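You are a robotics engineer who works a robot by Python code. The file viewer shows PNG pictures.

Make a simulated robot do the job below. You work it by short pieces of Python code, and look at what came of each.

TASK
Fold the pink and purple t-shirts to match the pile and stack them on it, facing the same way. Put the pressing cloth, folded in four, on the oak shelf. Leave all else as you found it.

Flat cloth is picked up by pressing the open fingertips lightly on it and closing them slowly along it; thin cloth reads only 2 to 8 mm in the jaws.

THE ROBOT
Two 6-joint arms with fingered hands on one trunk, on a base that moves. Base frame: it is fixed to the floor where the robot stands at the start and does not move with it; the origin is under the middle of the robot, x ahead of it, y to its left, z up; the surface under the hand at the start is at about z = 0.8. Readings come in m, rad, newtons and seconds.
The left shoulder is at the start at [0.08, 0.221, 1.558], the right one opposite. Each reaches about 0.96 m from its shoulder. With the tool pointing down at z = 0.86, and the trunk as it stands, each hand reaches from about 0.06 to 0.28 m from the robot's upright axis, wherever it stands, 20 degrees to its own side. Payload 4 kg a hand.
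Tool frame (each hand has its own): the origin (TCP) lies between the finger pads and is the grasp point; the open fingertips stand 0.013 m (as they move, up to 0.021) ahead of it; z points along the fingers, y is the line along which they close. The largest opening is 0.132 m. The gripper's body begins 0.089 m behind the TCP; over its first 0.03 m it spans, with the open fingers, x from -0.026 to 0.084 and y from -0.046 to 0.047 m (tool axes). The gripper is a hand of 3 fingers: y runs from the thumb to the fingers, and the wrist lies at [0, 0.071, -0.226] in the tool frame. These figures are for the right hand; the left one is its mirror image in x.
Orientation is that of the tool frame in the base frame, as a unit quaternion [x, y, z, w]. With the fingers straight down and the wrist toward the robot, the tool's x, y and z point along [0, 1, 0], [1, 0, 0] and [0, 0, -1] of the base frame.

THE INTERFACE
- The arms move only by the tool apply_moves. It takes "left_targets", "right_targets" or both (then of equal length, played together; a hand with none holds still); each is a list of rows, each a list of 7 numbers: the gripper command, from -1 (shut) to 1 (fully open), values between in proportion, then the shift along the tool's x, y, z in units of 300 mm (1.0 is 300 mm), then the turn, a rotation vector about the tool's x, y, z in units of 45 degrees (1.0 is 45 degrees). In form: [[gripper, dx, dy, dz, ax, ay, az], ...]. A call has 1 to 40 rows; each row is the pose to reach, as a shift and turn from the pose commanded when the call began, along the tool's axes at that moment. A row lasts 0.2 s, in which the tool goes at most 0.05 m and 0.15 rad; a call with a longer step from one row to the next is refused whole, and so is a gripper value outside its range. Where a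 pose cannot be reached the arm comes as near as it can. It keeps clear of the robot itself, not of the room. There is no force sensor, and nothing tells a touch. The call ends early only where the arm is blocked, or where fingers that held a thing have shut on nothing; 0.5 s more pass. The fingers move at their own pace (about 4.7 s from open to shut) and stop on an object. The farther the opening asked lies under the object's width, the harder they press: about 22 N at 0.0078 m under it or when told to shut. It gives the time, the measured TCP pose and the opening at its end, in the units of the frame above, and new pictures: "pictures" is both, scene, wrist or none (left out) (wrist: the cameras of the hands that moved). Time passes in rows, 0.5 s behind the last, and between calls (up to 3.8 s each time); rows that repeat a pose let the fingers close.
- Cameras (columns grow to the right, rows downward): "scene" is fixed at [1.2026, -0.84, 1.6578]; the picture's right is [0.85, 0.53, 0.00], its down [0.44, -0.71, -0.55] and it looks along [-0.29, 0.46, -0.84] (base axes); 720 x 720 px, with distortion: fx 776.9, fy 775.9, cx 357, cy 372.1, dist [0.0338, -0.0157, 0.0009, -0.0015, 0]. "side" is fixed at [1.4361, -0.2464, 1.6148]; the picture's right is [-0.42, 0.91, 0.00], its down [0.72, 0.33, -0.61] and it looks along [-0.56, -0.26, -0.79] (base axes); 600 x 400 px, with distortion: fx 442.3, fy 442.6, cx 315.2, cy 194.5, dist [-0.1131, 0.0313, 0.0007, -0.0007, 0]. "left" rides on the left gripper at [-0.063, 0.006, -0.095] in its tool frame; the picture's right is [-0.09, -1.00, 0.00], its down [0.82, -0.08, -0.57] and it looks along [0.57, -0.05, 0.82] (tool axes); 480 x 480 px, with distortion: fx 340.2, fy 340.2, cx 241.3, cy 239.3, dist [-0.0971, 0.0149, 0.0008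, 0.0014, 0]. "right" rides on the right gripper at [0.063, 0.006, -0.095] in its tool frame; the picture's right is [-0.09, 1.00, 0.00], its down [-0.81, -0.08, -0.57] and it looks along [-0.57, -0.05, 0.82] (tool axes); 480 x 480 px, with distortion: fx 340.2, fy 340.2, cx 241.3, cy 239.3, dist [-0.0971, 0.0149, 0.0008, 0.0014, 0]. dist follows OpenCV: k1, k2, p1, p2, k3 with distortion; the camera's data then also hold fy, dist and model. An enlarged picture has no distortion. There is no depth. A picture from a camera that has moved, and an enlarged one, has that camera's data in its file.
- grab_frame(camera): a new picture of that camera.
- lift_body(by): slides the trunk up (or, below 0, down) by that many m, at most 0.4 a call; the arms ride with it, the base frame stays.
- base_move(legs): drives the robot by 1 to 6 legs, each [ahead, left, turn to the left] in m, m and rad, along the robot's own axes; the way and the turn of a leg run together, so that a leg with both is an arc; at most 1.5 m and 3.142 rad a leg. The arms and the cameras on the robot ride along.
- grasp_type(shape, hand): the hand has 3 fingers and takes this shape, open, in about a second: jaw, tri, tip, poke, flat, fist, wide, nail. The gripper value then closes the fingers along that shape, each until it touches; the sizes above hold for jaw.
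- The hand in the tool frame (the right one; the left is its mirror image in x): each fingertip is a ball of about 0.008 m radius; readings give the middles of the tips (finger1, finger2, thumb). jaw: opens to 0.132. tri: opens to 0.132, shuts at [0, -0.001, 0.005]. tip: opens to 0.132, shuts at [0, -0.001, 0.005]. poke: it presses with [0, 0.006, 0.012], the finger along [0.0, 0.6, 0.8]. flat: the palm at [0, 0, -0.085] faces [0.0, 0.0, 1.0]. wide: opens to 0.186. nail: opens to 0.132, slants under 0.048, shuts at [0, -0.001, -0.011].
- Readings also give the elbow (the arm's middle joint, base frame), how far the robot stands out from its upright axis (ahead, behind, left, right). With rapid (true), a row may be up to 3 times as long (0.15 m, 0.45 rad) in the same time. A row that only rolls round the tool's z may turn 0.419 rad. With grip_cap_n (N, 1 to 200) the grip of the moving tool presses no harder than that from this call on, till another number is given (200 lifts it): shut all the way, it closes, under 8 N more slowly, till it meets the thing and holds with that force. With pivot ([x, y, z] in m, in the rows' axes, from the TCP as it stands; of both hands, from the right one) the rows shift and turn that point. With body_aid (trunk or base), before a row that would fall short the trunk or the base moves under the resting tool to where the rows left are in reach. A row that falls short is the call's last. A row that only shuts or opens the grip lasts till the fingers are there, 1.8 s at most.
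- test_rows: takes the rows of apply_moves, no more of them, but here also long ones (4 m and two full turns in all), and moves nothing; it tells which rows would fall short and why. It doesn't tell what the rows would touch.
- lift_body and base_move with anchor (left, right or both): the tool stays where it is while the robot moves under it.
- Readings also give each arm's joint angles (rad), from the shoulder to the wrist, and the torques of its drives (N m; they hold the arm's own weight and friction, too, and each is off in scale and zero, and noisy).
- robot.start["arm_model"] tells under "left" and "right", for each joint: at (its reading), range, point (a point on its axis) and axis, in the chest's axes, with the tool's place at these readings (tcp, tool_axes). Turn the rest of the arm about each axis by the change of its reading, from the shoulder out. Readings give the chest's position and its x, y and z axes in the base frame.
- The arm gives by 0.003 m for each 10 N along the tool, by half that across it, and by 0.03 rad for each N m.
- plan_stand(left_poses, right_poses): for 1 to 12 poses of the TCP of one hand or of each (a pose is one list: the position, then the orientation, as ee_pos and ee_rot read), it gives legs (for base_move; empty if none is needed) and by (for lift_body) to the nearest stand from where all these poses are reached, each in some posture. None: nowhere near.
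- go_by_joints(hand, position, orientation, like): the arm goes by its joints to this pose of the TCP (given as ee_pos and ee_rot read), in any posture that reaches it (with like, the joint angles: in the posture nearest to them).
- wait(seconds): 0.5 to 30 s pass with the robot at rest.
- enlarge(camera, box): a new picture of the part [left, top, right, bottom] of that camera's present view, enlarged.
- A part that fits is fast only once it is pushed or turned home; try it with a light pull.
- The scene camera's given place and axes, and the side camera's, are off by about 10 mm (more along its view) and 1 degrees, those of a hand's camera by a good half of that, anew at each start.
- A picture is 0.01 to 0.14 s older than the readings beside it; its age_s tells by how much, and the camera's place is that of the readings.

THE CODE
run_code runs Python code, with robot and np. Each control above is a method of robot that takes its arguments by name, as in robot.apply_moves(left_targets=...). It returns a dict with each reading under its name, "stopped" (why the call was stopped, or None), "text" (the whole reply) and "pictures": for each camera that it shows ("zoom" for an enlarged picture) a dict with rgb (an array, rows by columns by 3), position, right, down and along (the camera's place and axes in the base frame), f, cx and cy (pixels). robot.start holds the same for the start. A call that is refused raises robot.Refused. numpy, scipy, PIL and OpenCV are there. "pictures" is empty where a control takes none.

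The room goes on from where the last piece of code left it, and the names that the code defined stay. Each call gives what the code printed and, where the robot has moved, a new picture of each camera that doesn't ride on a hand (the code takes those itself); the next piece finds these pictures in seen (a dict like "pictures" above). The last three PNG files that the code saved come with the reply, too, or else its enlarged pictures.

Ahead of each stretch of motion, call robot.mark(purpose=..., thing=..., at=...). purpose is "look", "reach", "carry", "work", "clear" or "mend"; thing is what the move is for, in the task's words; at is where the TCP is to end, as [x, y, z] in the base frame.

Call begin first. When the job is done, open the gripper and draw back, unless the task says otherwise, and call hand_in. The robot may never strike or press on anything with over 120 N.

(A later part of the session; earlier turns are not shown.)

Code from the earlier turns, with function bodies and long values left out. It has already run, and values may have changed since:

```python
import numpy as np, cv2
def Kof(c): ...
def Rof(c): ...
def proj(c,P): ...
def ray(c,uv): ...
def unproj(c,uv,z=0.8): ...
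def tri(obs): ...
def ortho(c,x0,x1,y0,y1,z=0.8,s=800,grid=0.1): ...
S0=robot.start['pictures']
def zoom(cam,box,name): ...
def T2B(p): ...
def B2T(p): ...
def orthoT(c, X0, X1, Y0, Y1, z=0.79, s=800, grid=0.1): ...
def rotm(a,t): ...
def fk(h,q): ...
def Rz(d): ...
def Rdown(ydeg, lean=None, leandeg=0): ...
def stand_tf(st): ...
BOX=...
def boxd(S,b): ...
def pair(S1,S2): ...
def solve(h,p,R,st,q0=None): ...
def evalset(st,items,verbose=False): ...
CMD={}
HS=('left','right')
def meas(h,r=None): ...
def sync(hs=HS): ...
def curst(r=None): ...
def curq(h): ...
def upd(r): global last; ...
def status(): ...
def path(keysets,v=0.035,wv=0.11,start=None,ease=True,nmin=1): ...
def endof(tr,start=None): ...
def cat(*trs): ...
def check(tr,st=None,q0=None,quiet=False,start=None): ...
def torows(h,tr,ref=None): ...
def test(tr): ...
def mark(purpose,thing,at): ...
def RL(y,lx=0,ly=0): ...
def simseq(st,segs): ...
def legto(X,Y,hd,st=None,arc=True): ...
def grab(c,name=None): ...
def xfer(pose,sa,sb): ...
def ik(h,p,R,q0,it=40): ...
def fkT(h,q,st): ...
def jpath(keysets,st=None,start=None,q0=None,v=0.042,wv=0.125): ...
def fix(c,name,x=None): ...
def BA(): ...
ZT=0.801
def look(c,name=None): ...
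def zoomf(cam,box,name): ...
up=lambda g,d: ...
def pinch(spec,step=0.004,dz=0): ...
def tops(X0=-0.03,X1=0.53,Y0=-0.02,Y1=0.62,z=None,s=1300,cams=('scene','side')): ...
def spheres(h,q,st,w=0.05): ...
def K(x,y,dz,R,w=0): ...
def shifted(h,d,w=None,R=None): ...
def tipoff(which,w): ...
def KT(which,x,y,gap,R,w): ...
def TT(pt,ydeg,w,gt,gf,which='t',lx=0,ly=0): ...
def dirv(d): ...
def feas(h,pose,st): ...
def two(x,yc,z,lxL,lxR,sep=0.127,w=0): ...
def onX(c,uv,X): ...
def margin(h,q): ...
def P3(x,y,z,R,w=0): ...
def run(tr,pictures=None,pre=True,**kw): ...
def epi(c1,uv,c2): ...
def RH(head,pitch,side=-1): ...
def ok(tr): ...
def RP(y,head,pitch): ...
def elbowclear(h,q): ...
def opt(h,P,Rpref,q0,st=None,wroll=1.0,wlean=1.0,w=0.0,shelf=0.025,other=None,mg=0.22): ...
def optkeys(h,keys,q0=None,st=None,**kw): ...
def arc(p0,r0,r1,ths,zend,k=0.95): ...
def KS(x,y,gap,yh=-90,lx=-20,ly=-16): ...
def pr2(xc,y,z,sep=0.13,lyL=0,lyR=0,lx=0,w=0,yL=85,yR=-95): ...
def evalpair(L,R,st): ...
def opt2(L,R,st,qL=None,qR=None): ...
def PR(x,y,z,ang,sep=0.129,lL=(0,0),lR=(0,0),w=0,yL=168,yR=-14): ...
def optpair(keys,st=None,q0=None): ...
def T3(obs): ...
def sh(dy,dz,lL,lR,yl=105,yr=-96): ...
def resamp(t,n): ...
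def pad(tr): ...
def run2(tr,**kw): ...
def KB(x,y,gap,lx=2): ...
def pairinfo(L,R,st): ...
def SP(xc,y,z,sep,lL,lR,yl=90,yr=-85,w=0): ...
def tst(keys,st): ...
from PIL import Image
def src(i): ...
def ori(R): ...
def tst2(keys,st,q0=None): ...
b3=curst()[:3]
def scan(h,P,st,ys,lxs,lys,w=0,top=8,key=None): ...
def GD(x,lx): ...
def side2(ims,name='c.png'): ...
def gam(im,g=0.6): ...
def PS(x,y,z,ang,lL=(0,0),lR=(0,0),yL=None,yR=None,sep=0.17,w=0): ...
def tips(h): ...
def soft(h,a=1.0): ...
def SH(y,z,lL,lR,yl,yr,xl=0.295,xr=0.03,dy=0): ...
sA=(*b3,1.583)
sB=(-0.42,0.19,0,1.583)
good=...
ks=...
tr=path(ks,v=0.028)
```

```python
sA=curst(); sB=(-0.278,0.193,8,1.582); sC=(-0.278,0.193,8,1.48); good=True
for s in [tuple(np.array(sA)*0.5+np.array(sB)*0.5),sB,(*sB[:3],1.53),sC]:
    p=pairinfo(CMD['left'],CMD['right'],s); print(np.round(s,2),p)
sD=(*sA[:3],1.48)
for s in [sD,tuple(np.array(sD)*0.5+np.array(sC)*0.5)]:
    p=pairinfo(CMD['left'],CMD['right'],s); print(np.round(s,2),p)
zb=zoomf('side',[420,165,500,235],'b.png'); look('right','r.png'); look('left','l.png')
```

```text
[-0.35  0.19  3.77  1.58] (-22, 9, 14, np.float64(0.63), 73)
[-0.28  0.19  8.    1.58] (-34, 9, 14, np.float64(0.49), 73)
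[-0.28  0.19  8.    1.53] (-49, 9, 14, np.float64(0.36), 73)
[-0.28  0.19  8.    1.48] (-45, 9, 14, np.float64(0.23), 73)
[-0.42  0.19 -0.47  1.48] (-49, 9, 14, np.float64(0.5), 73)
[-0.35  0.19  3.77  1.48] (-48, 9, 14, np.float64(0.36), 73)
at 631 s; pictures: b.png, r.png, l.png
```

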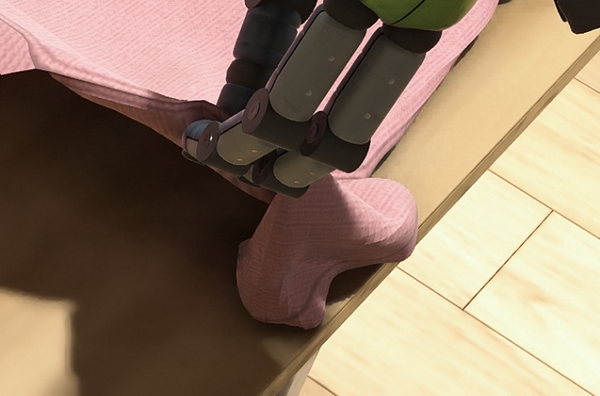

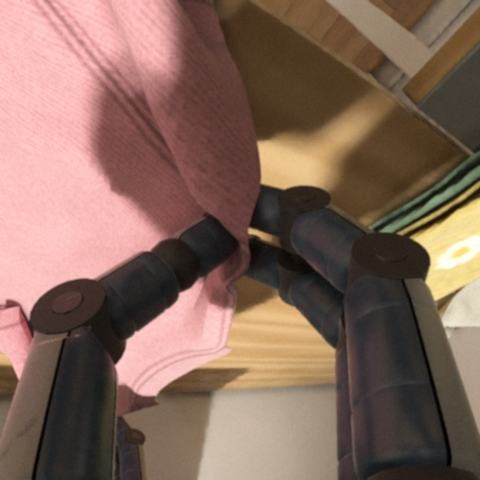

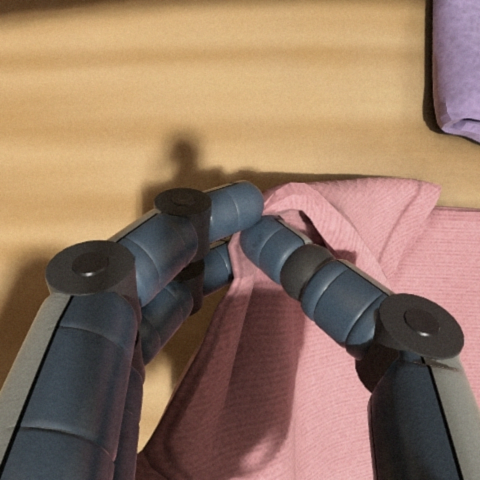

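```python
ks=optpair([SH(0.452,0.905,(-32,6),(-6,-20),80,124,0.311,0.05)])
tr=path(ks,v=0.02)
if ok(tr):
    run(tr); r=upd(robot.lift_body(by=-0.074)); sync()
    for h in HS: CMD[h]=(*CMD[h][:2],0)
    status(); look('right','r.png'); tops(-0.08,0.44,0.0,0.58,ZT+0.008,1200)
```

```text
dev ['12/6'] [ 0.17  0.7   0.25  1.04 -0.82  0.38] [-0.96  0.62  0.52 -0.65 -1.07 -0.79]
n 5 err 0.000(1,left) shelf 0.074(0,left) pair 0.022(2,) wall 0.300(0,left) table 0.106(4,right) lim 0.224(4,l2) dq 0.200(0,left)
left pos [0.3103 0.4512 0.8323] err [0. 0. 0.] rot err 0.0 w 0.0 q [ 0.18  0.59  0.48  0.97 -0.88  0.49]
right pos [0.0505 0.4516 0.8319] err [0. 0. 0.] rot err 0.0 w 0.005 q [-0.97  0.59  0.58 -0.65 -1.09 -0.8 ]
stand [-0.425  0.193 -0.466  1.509] t 634.6
at 635 s; pictures: scene, side, r.png, a.png, b.png
```

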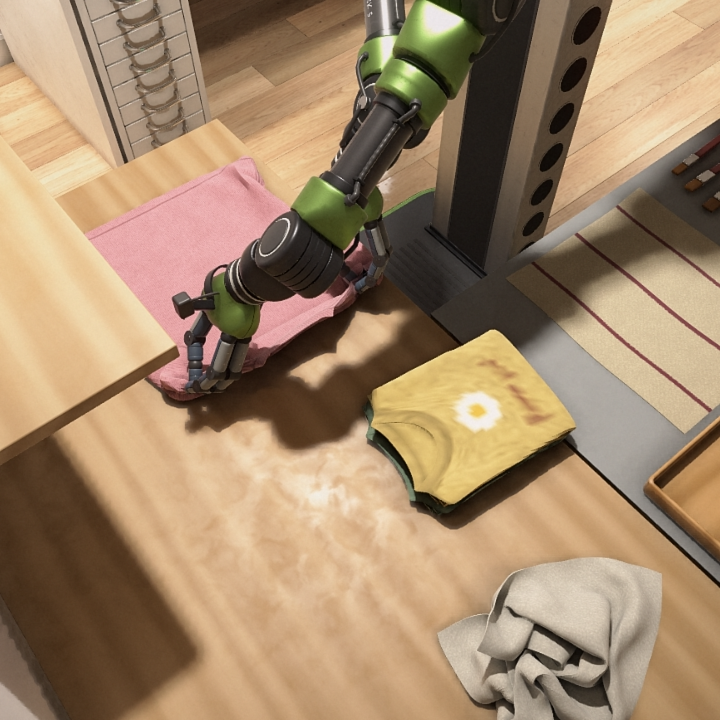

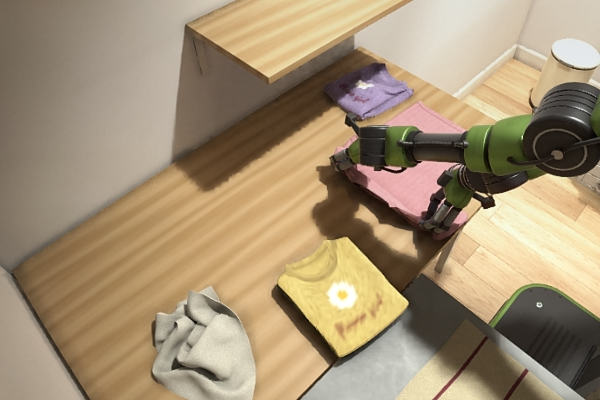

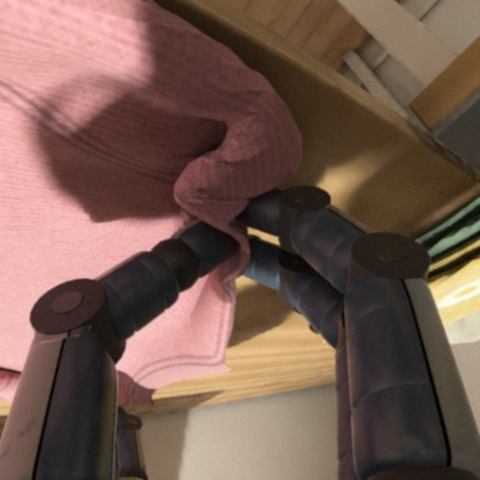

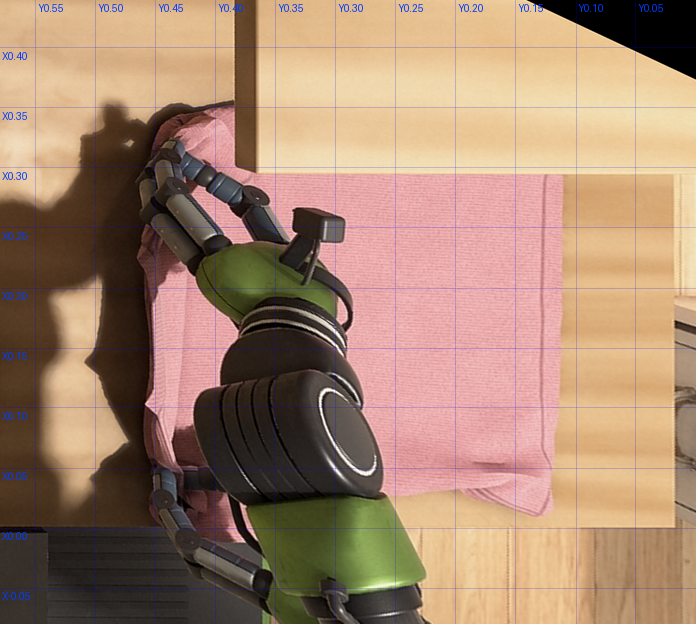

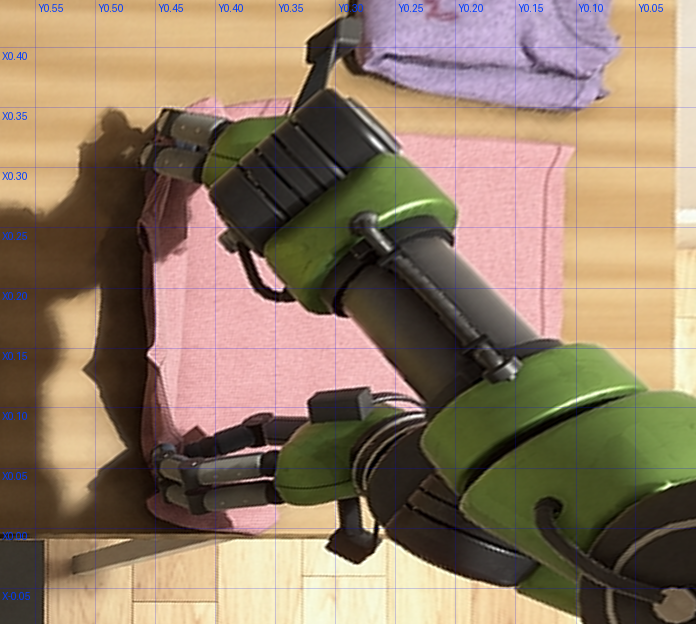

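```python
pl,Rl,_=CMD['left']; pr,Rr,_=CMD['right']
k1=optpair([(P3(0.305,0.468,0.834,Rl,0.03),P3(0.048,0.466,0.834,Rr,0.03))])
t2=path(k1,nmin=7,ease=False); q,_=check(t2,quiet=True)
ks=optpair([(P3(0.298,0.495,0.852,RL(82,-38,-4),0.032),P3(0.045,0.49,0.855,RL(124,-10,-22),0.032)),(P3(0.285,0.48,0.91,RL(85,-28,4),0.034),P3(0.04,0.45,0.91,RL(135,-6,-22),0.032))],q0=q)
t3=path(ks,start=endof(t2),v=0.025)
if ok(cat(t2,t3)):
    mark('clear','pink t-shirt',tuple(ks['right'][-1][0])); run(cat(t2,t3)); status(); l=look('left'); r=look('right'); tops(-0.08,0.44,0.04,0.62,ZT+0.008,1200); side2([Image.fromarray(l['rgb']),Image.fromarray(r['rgb'])])
```

```text
dev ['0/4'] [ 0.21  0.62  0.42  0.98 -0.89  0.45] [-0.98  0.58  0.57 -0.7  -1.02 -0.72]
dev ['0/13', '0/8'] [ 0.29  0.53  0.86  0.87 -1.36  0.84] [-0.91  0.38  1.15 -0.47 -1.19 -1.23]
n 14 err 0.000(2,left) shelf 0.075(13,left) pair 0.014(11,) wall 0.301(0,left) table 0.032(6,right) lim 0.309(0,l2) dq 0.166(11,right)
left pos [0.2853 0.4798 0.909 ] err [ 0.3 -0.2 -1. ] rot err 0.4 w 0.0334 q [ 0.29  0.51  0.9   0.86 -1.37  0.86]
right pos [0.0392 0.4501 0.9097] err [-0.8  0.1 -0.3] rot err 0.3 w 0.0302 q [-0.92  0.37  1.17 -0.47 -1.2  -1.22]
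stand [-0.425  0.193 -0.466  1.509] t 639.1
at 639 s; pictures: scene, side, a.png, b.png, c.png
```

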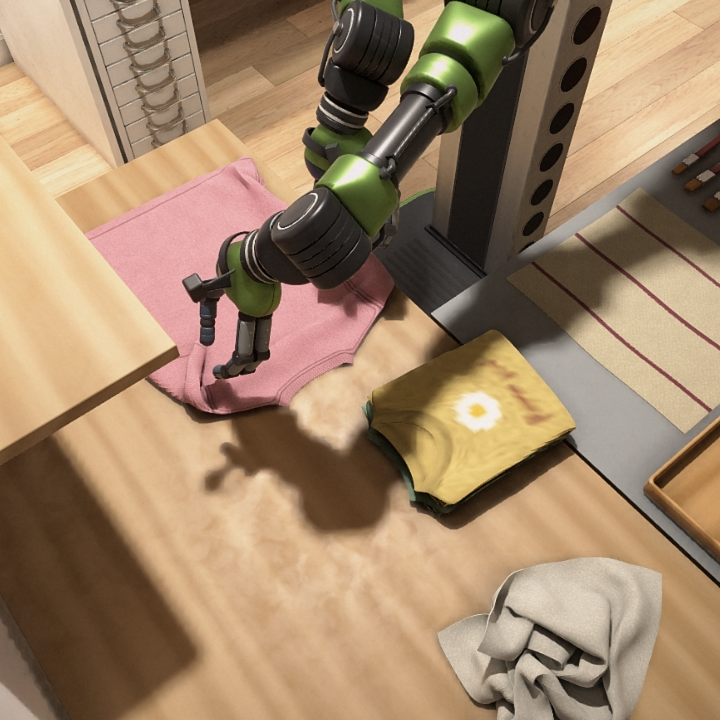

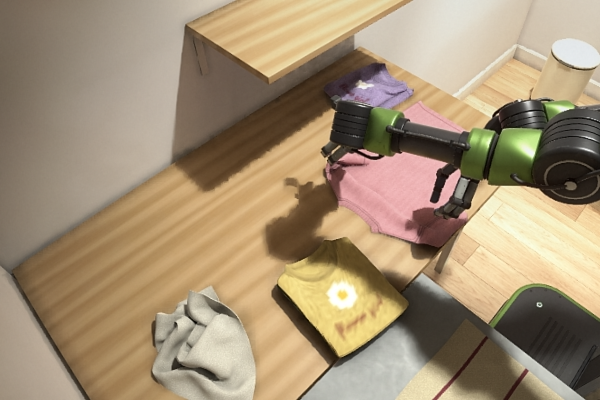

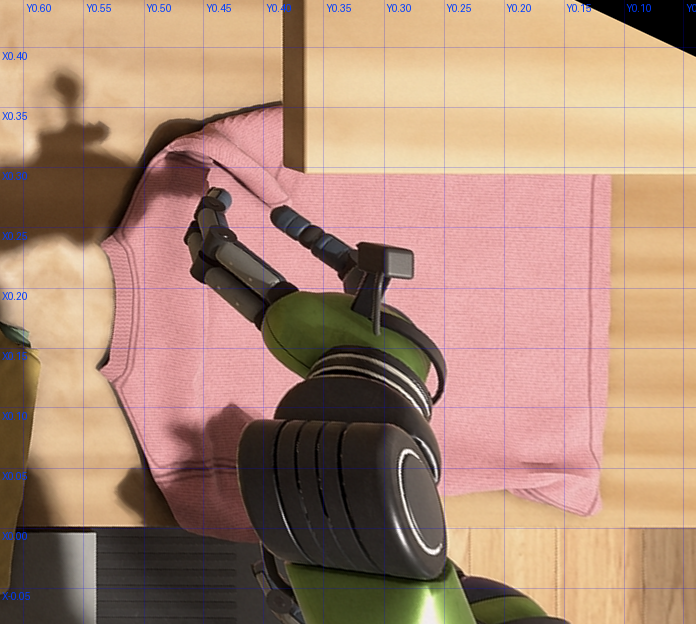

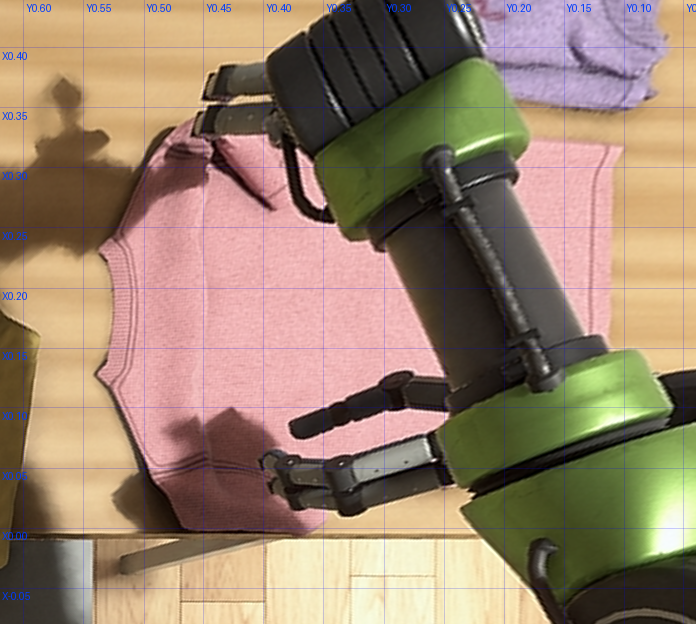

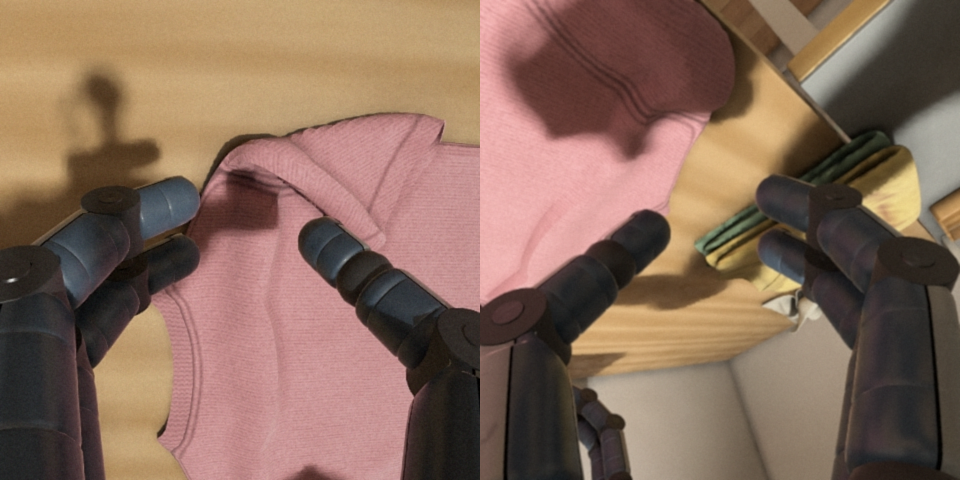

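```python
c0=fix(dict(S0['scene']),'scene'); za=zoomf('scene',[330,300,600,570],'z.png'); zb=zoomf('side',[250,215,430,375],'z.png'); s0=fix(dict(S0['side']),'side')
box=(-0.08,0.30,0.55,0.85)
side2([orthoT(c0,*box,z=0.834,s=1900,grid=0.05),orthoT(za,*box,z=0.834,s=1900,grid=0.05)],'a.png')
side2([orthoT(s0,*box,z=0.834,s=1900,grid=0.05),orthoT(zb,*box,z=0.834,s=1900,grid=0.05)],'b.png')
zoomf('side',[400,190,500,290],'c.png')
```

```text
at 639 s; pictures: a.png, b.png, c.png
```

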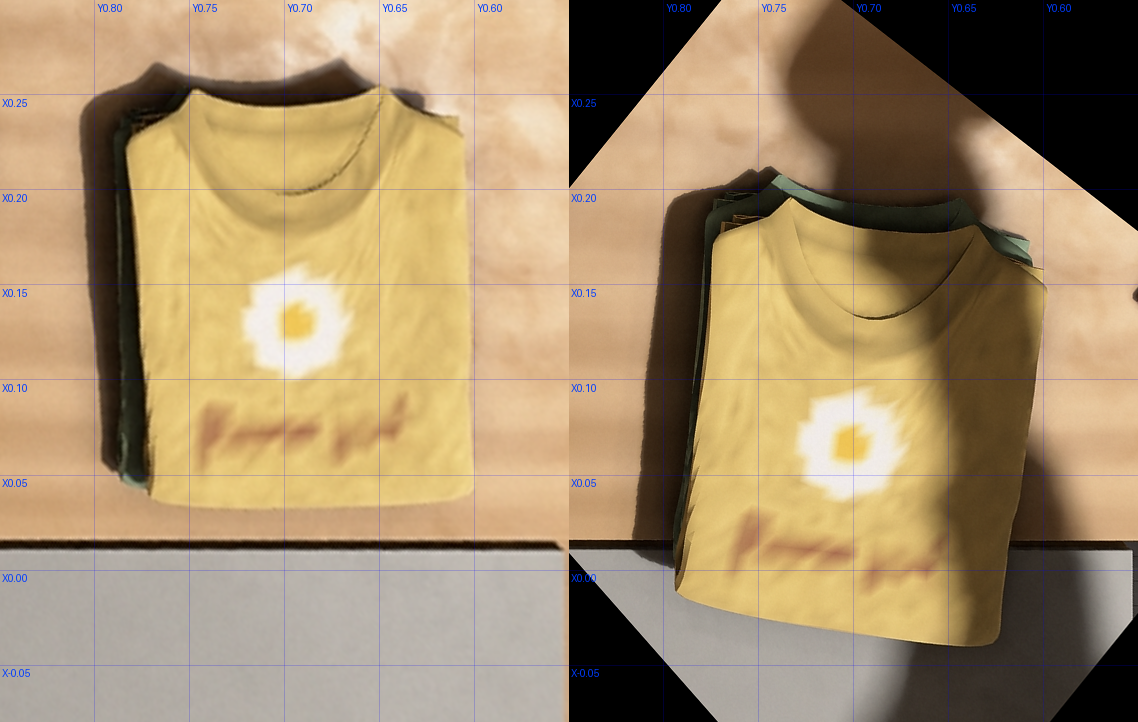

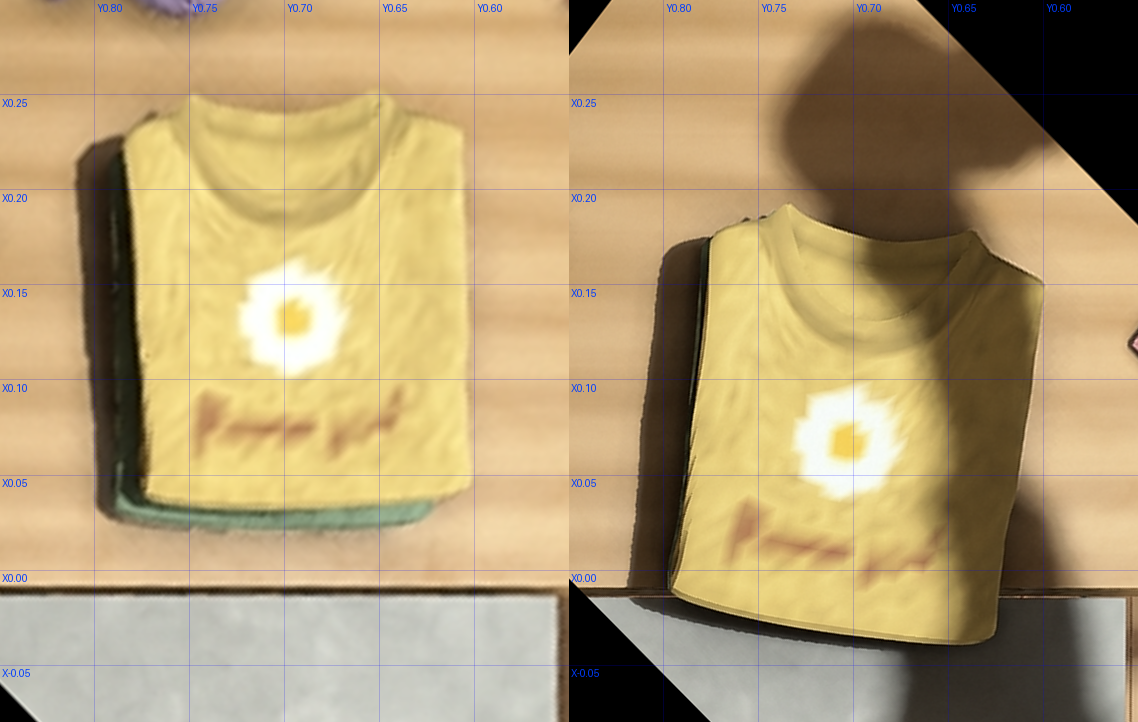

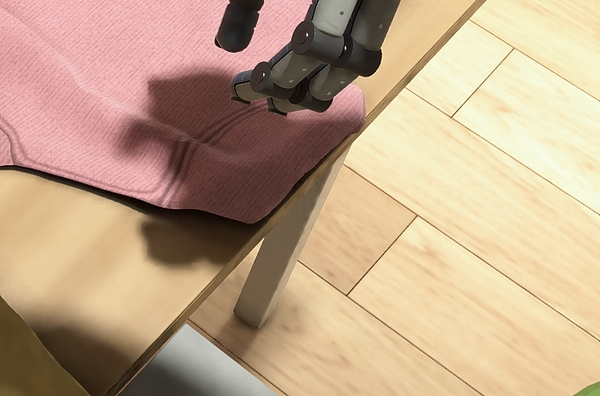

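```python
wp=0.10
def PP(x,y,gap,yd=96.5): return TT((x,y),yd,wp,gap,gap,'t')
a=PP(-0.066,0.656,0.017,93); b=PP(-0.047,0.652,0.017,93); c=PP(0.026,0.627,0.017)
print([feas('left',g,curst()) for g in (up(a,0.05),a,b,c)])
kL=optkeys('left',[P3(0.17,0.60,0.95,RL(88,-15,4),0.06),P3(-0.04,0.70,0.93,RL(92,-4,0),0.095),(a[0]+np.array([0,0,0.035]),a[1],wp)])
tr=path({'left':kL+[a],'right':[P3(0.02,0.33,0.915,RL(150,-3,-12),0.032),P3(0.015,0.2,0.90,RL(168,0,-4),0.034),P3(0.015,0.15,0.88,RL(175,0,0),0.034),P3(0.015,0.148,0.875,RL(175,0,0),0.034)]},v=0.036)
if ok(tr):
    mark('mend','pile of folded shirts, push it back to its place',tuple(c[0])); run(tr); status(); print(tips('left')); look('left','l.png'); look('right','r.png')
```

```text
['X4', '0.08/4', '0.11/4', '0.24/4']
left dev [2, 23, 17] q [ 0.92  0.03  1.54  0.44 -1.79  0.84]
n 18 err 0.000(0,left) shelf 0.075(0,left) pair 0.031(0,) wall 0.311(0,left) table 0.070(17,left) lim 0.082(17,l4) dq 0.149(15,left)
left pos [-0.0693  0.713   0.8318] err [-0.3 -0.9  1.3] rot err 0.5 w 0.1012 q [ 0.95  0.24  1.17  0.44 -1.93  0.74]
right pos [0.013  0.1477 0.8754] err [-2.  -0.3  0.4] rot err 0.3 w 0.0317 q [-0.57 -0.1   1.7  -0.46 -1.06 -2.37]
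stand [-0.425  0.193 -0.466  1.509] t 643.8
[[-0.061   0.771   0.8263]
 [-0.0845  0.7696  0.827 ]
 [-0.0659  0.6538  0.8252]]
at 644 s; pictures: scene, side, l.png, r.png
```

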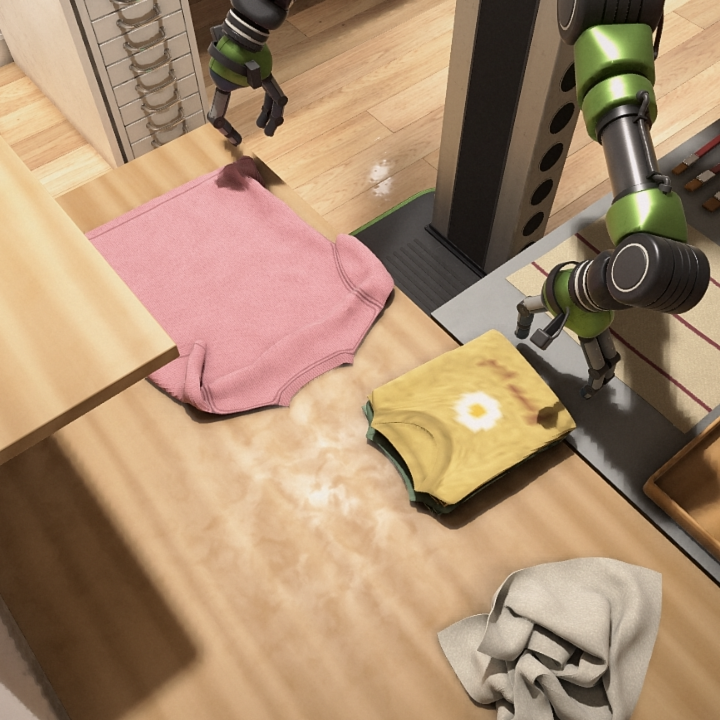

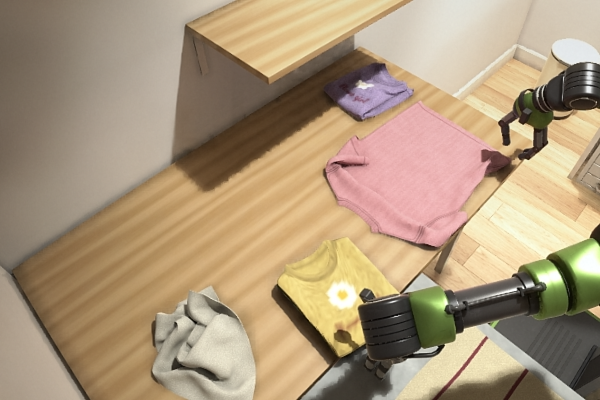

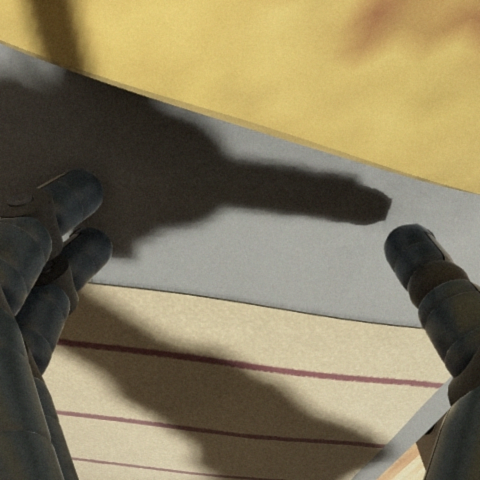

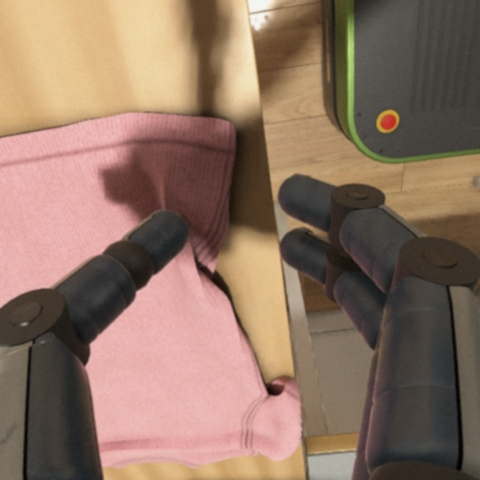

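```python
m=PP(0.006,0.634,0.017)
tr=path({'left':[b,m]},v=0.011)
if ok(tr):
    run(tr); status(); za=zoomf('scene',[310,300,600,590],'z.png'); zb=zoomf('side',[250,215,430,375],'z.png')
    side2([orthoT(c0,*box,z=0.834,s=1900,grid=0.05),orthoT(za,*box,z=0.834,s=1900,grid=0.05)],'a.png'); look('left','l.png')
```

```text
n 9 err 0.000(0,left) shelf 0.320(0,right) pair 0.299(8,) wall 0.316(0,left) table 0.043(7,left) lim 0.085(0,l4) dq 0.026(0,left)
left pos [-0.0006  0.6914  0.8309] err [-0.  -0.2  0.4] rot err 0.3 w 0.0995 q [ 0.81  0.32  1.05  0.53 -1.81  0.89]
right pos [0.0128 0.1478 0.8754] err [-2.2 -0.2  0.4] rot err 0.3 w 0.0317 q [-0.57 -0.1   1.7  -0.46 -1.06 -2.37]
stand [-0.425  0.193 -0.466  1.509] t 646.2
at 646 s; pictures: scene, side, z.png, a.png, l.png
```

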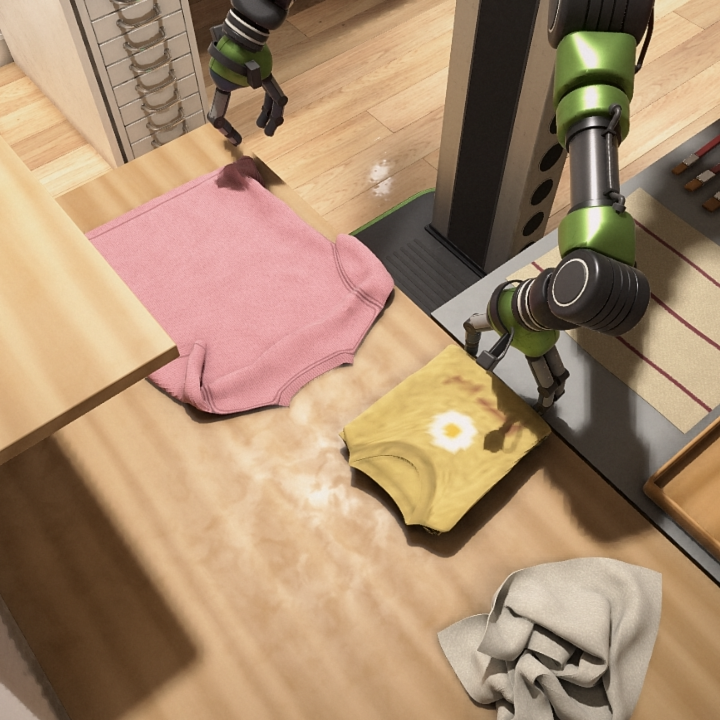

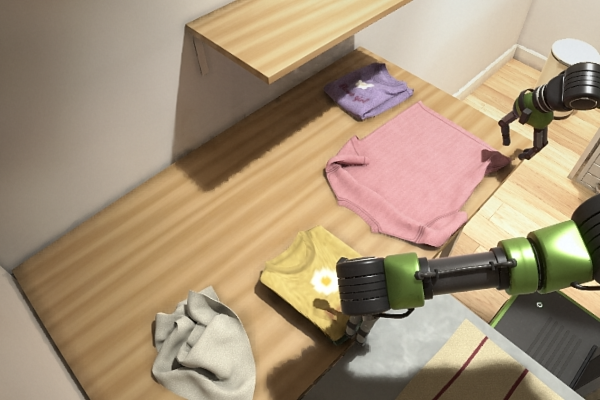

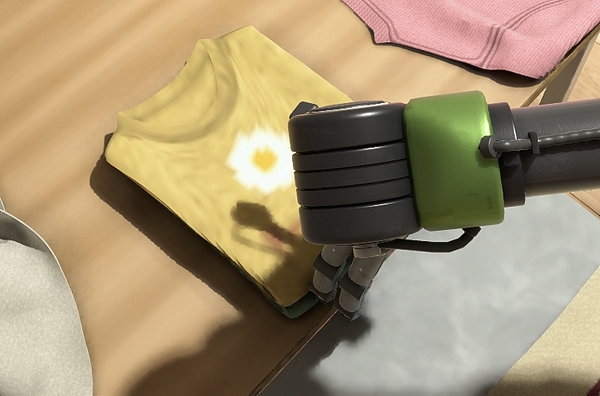

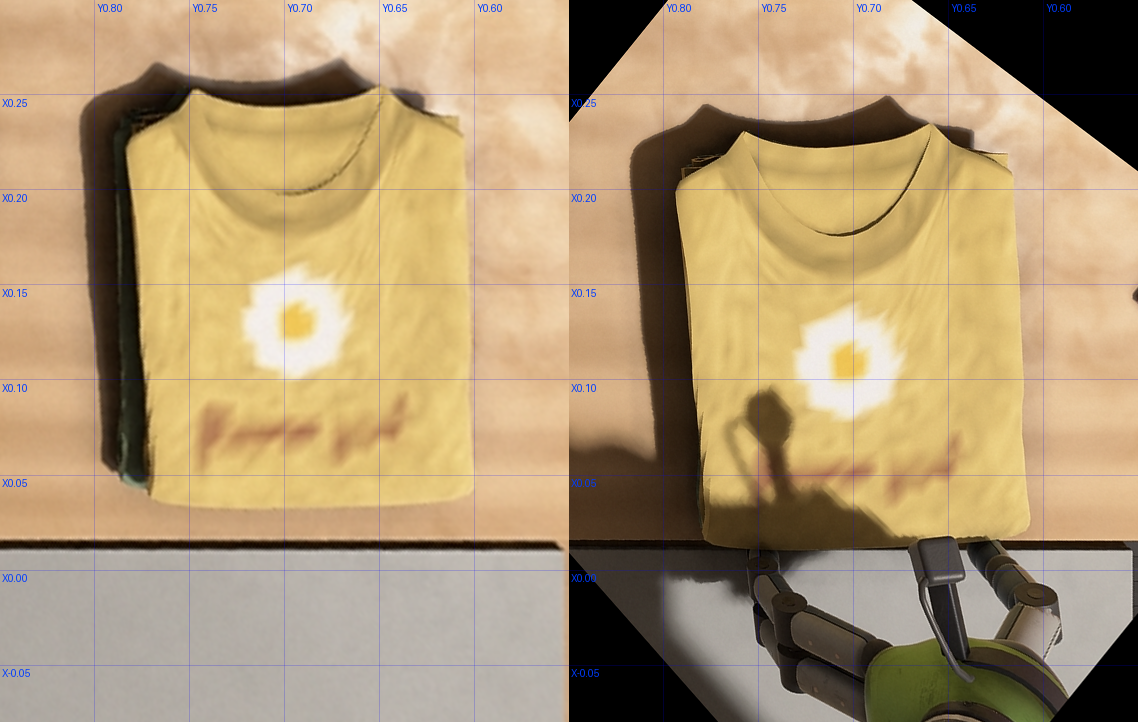

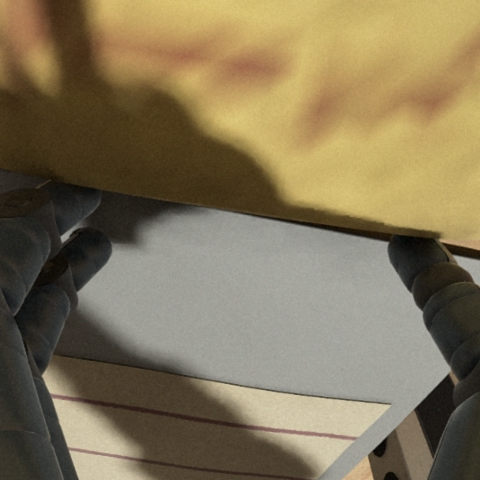

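```python
side2([orthoT(s0,*box,z=0.817,s=1900,grid=0.05),orthoT(zb,*box,z=0.817,s=1900,grid=0.05)],'b.png'); zoomf('scene',[400,400,570,570],'a.png'); gam(Image.open('a.png'),0.55).save('a.png')
```

```text
at 646 s; pictures: b.png, a.png
```

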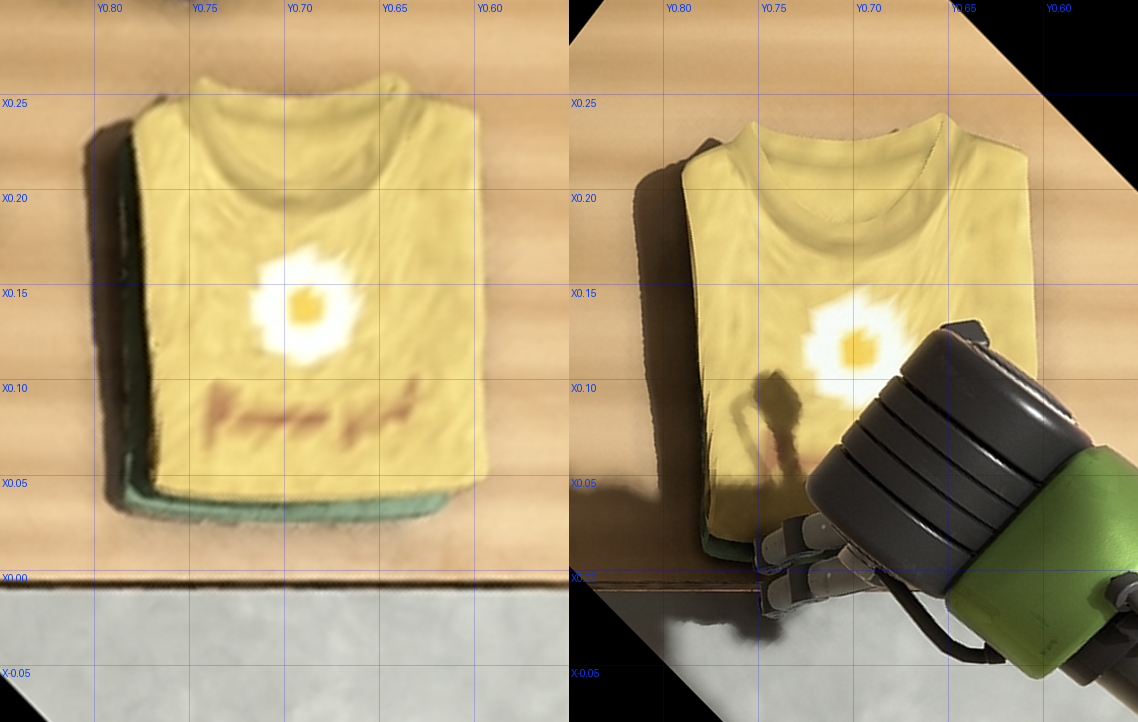

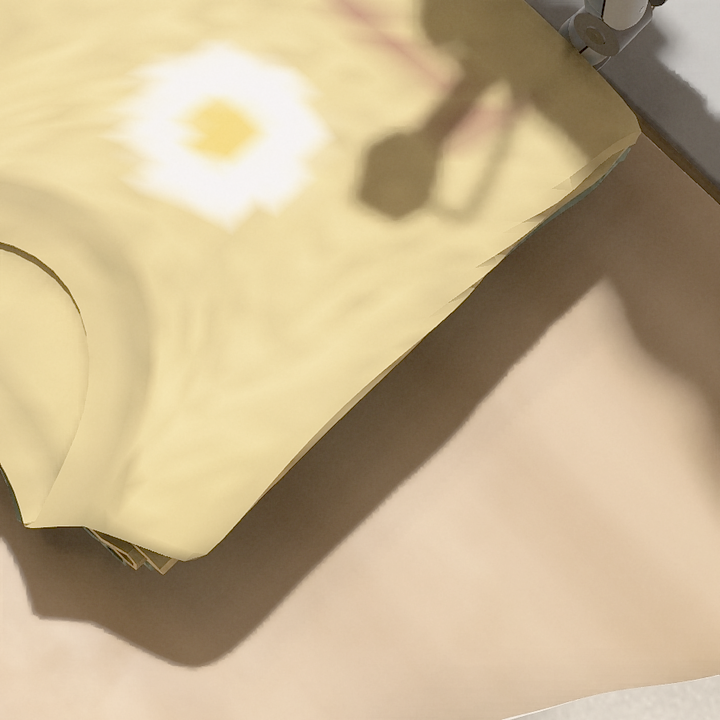

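```python
t1=path({'left':[PP(0.001,0.634,0.012),PP(0.003,0.634,0.006),PP(0.027,0.631,0.006)]},v=0.009)
e=endof(t1)['left']
t2=path({'left':[(e[0]+np.array([-0.018,0,0.004]),e[1],wp)]},start=endof(t1),v=0.015,ease=False)
kL=optkeys('left',[(e[0]+np.array([-0.03,-0.01,0.06]),e[1],0.09),P3(0.0,0.55,0.91,RL(120,-4,4),0.06),P3(0.01,0.44,0.89,RL(150,-2,2),0.045)])
t3=path({'left':kL},start=endof(t2),v=0.035)
if ok(cat(t1,t2,t3)):
    run(t1); mark('reach','pink t-shirt, near sleeve',(0.02,0.42,0.816)); run(cat(t2,t3)); status(); za=zoomf('scene',[310,300,600,590],'z.png')
    side2([orthoT(c0,*box,z=0.834,s=1900,grid=0.05),orthoT(za,*box,z=0.834,s=1900,grid=0.05)],'a.png'); l=look('left','l.png'); zb=zoomf('side',[400,190,500,290],'c.png')
```

```text
left dev [12, 0, 0] q [ 0.25 -0.23  1.84  0.56 -1.1   2.26]
n 22 err 0.000(3,left) shelf 0.304(15,left) pair 0.206(21,) wall 0.338(2,left) table 0.032(4,left) lim 0.191(10,l4) dq 0.211(10,left)
left pos [0.0102 0.4395 0.8896] err [ 0.2 -0.5 -0.4] rot err 0.1 w 0.046 q [ 0.25 -0.24  1.85  0.56 -1.1   2.26]
right pos [0.0129 0.1472 0.8754] err [-2.1 -0.8  0.4] rot err 0.2 w 0.0317 q [-0.57 -0.1   1.7  -0.46 -1.06 -2.37]
stand [-0.425  0.193 -0.466  1.509] t 652.4
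at 652 s; pictures: scene, side, a.png, l.png, c.png
```

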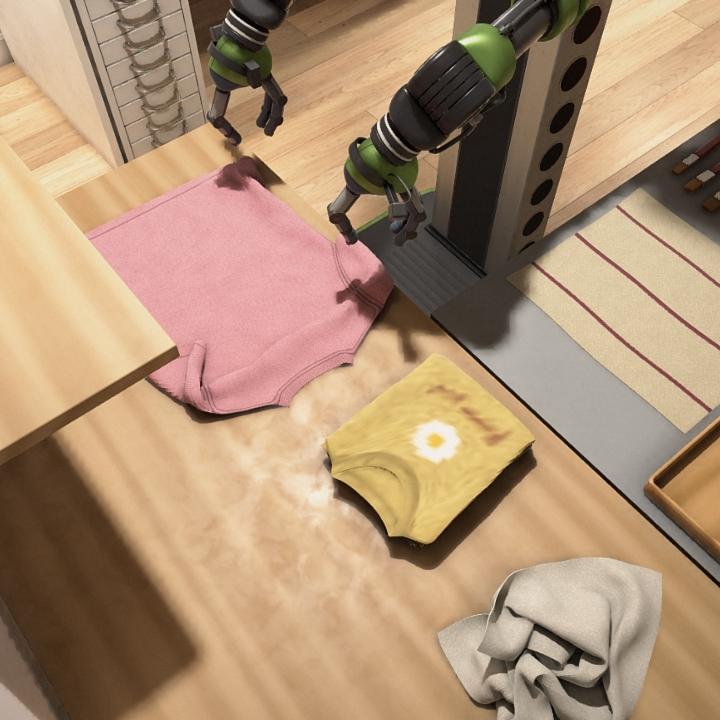

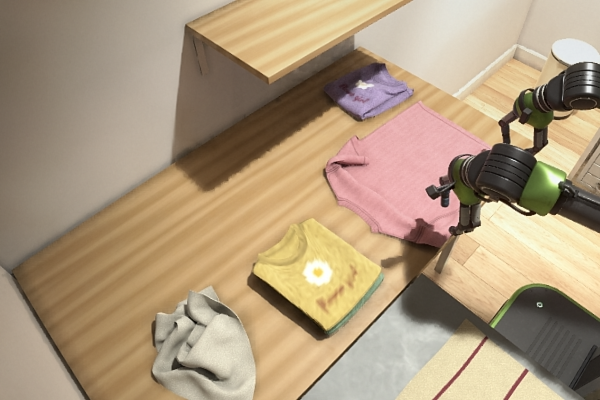

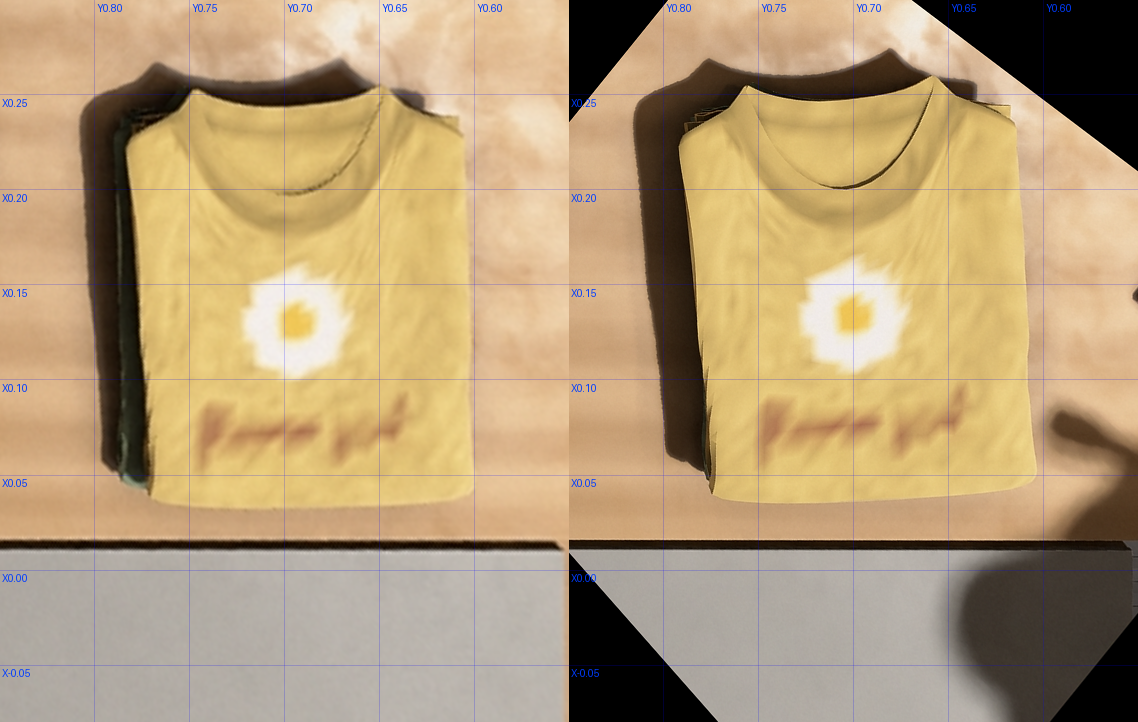

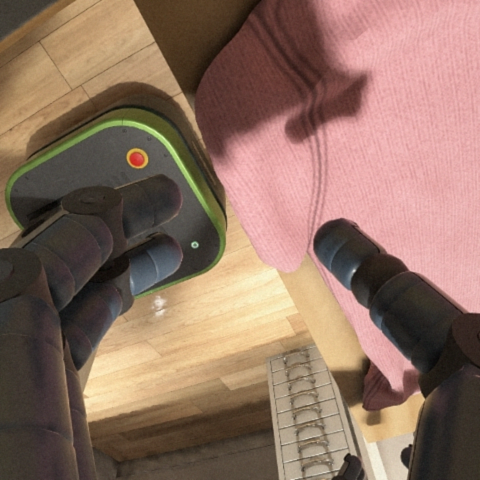

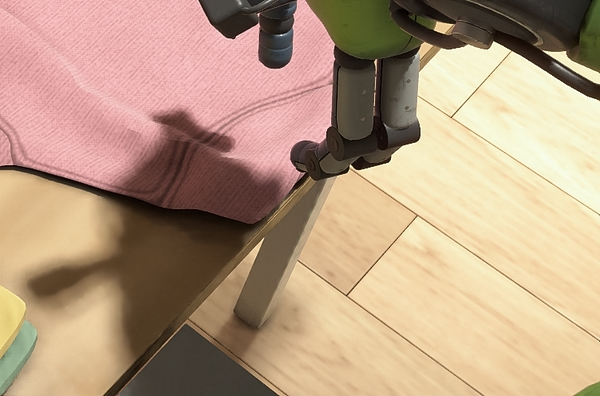

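```python
r=look('right'); l=look('left')
side2([gam(orthoT(l,-0.04,0.14,0.33,0.54,z=0.812,s=2600,grid=0.02),0.9),gam(orthoT(r,-0.04,0.14,0.08,0.29,z=0.806,s=2600,grid=0.02),0.9)])
st=curst()
print([feas('left',g,st) for g in (TT((0.033,0.457),172,0.04,0.003,0.001,'t'),P3(0.09,0.455,0.89,RL(170,6,0)),P3(0.17,0.45,0.832,RL(168,22,0)))])
print([feas('right',g,st) for g in (TT((0.036,0.142),176,0.034,0.001,0.001,'t'),P3(0.07,0.14,0.865,RL(176,6,0)),P3(0.125,0.137,0.828,RL(176,22,0)))])
```

```text
['0.37/5', '0.21/5', '0.22/5']
['0.68/5', '0.45/5', '0.32/5']
at 652 s; pictures: c.png
```

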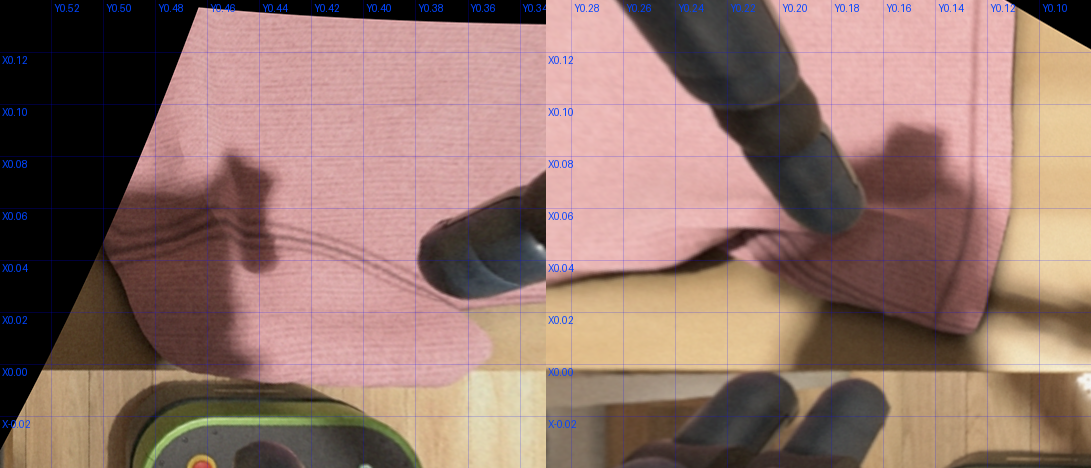

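```python
for h in HS: soft(h,0.8)
gL=TT((0.032,0.459),174,0.04,0.003,0.0015,'t'); gR=TT((0.042,0.145),172,0.036,0.001,0.0012,'t')
tr=path({'left':[up(gL,0.035),up(gL,0.015),gL],'right':[up(gR,0.03),up(gR,0.015),gR]},v=0.018)
if ok(tr):
    mark('reach','pink t-shirt, near sleeve and hem corner',tuple(gR[0])); run(tr); print(tips('left')[2],tips('right')[2]); l0=look('left'); r0=look('right')
    run(pinch({'left':-0.75,'right':-0.75}),grip_cap_n=18); status(); l=look('left'); r=look('right')
    side2([Image.fromarray(x['rgb']) for x in (l0,r0)],'a.png'); side2([Image.fromarray(x['rgb']) for x in (l,r)],'b.png')
```

```text
n 8 err 0.000(2,right) shelf 0.318(1,right) pair 0.205(5,) wall 0.544(4,right) table 0.026(7,right) lim 0.271(4,l5) dq 0.149(4,left)
[0.0325 0.4586 0.8118] [0.0428 0.1451 0.8127]
left pos [0.0172 0.4608 0.8159] err [-0.3  0.3  0.2] rot err 0.2 w 0.0073 q [ 0.2  -0.2   1.61  0.28 -0.74  2.7 ]
right pos [0.0278 0.1472 0.8147] err [-0.4  0.3  0.1] rot err 0.3 w 0.0057 q [-0.55 -0.02  1.44 -0.51 -0.93 -2.25]
stand [-0.425  0.193 -0.466  1.509] t 658.2
at 658 s; pictures: scene, side, a.png, b.png
```

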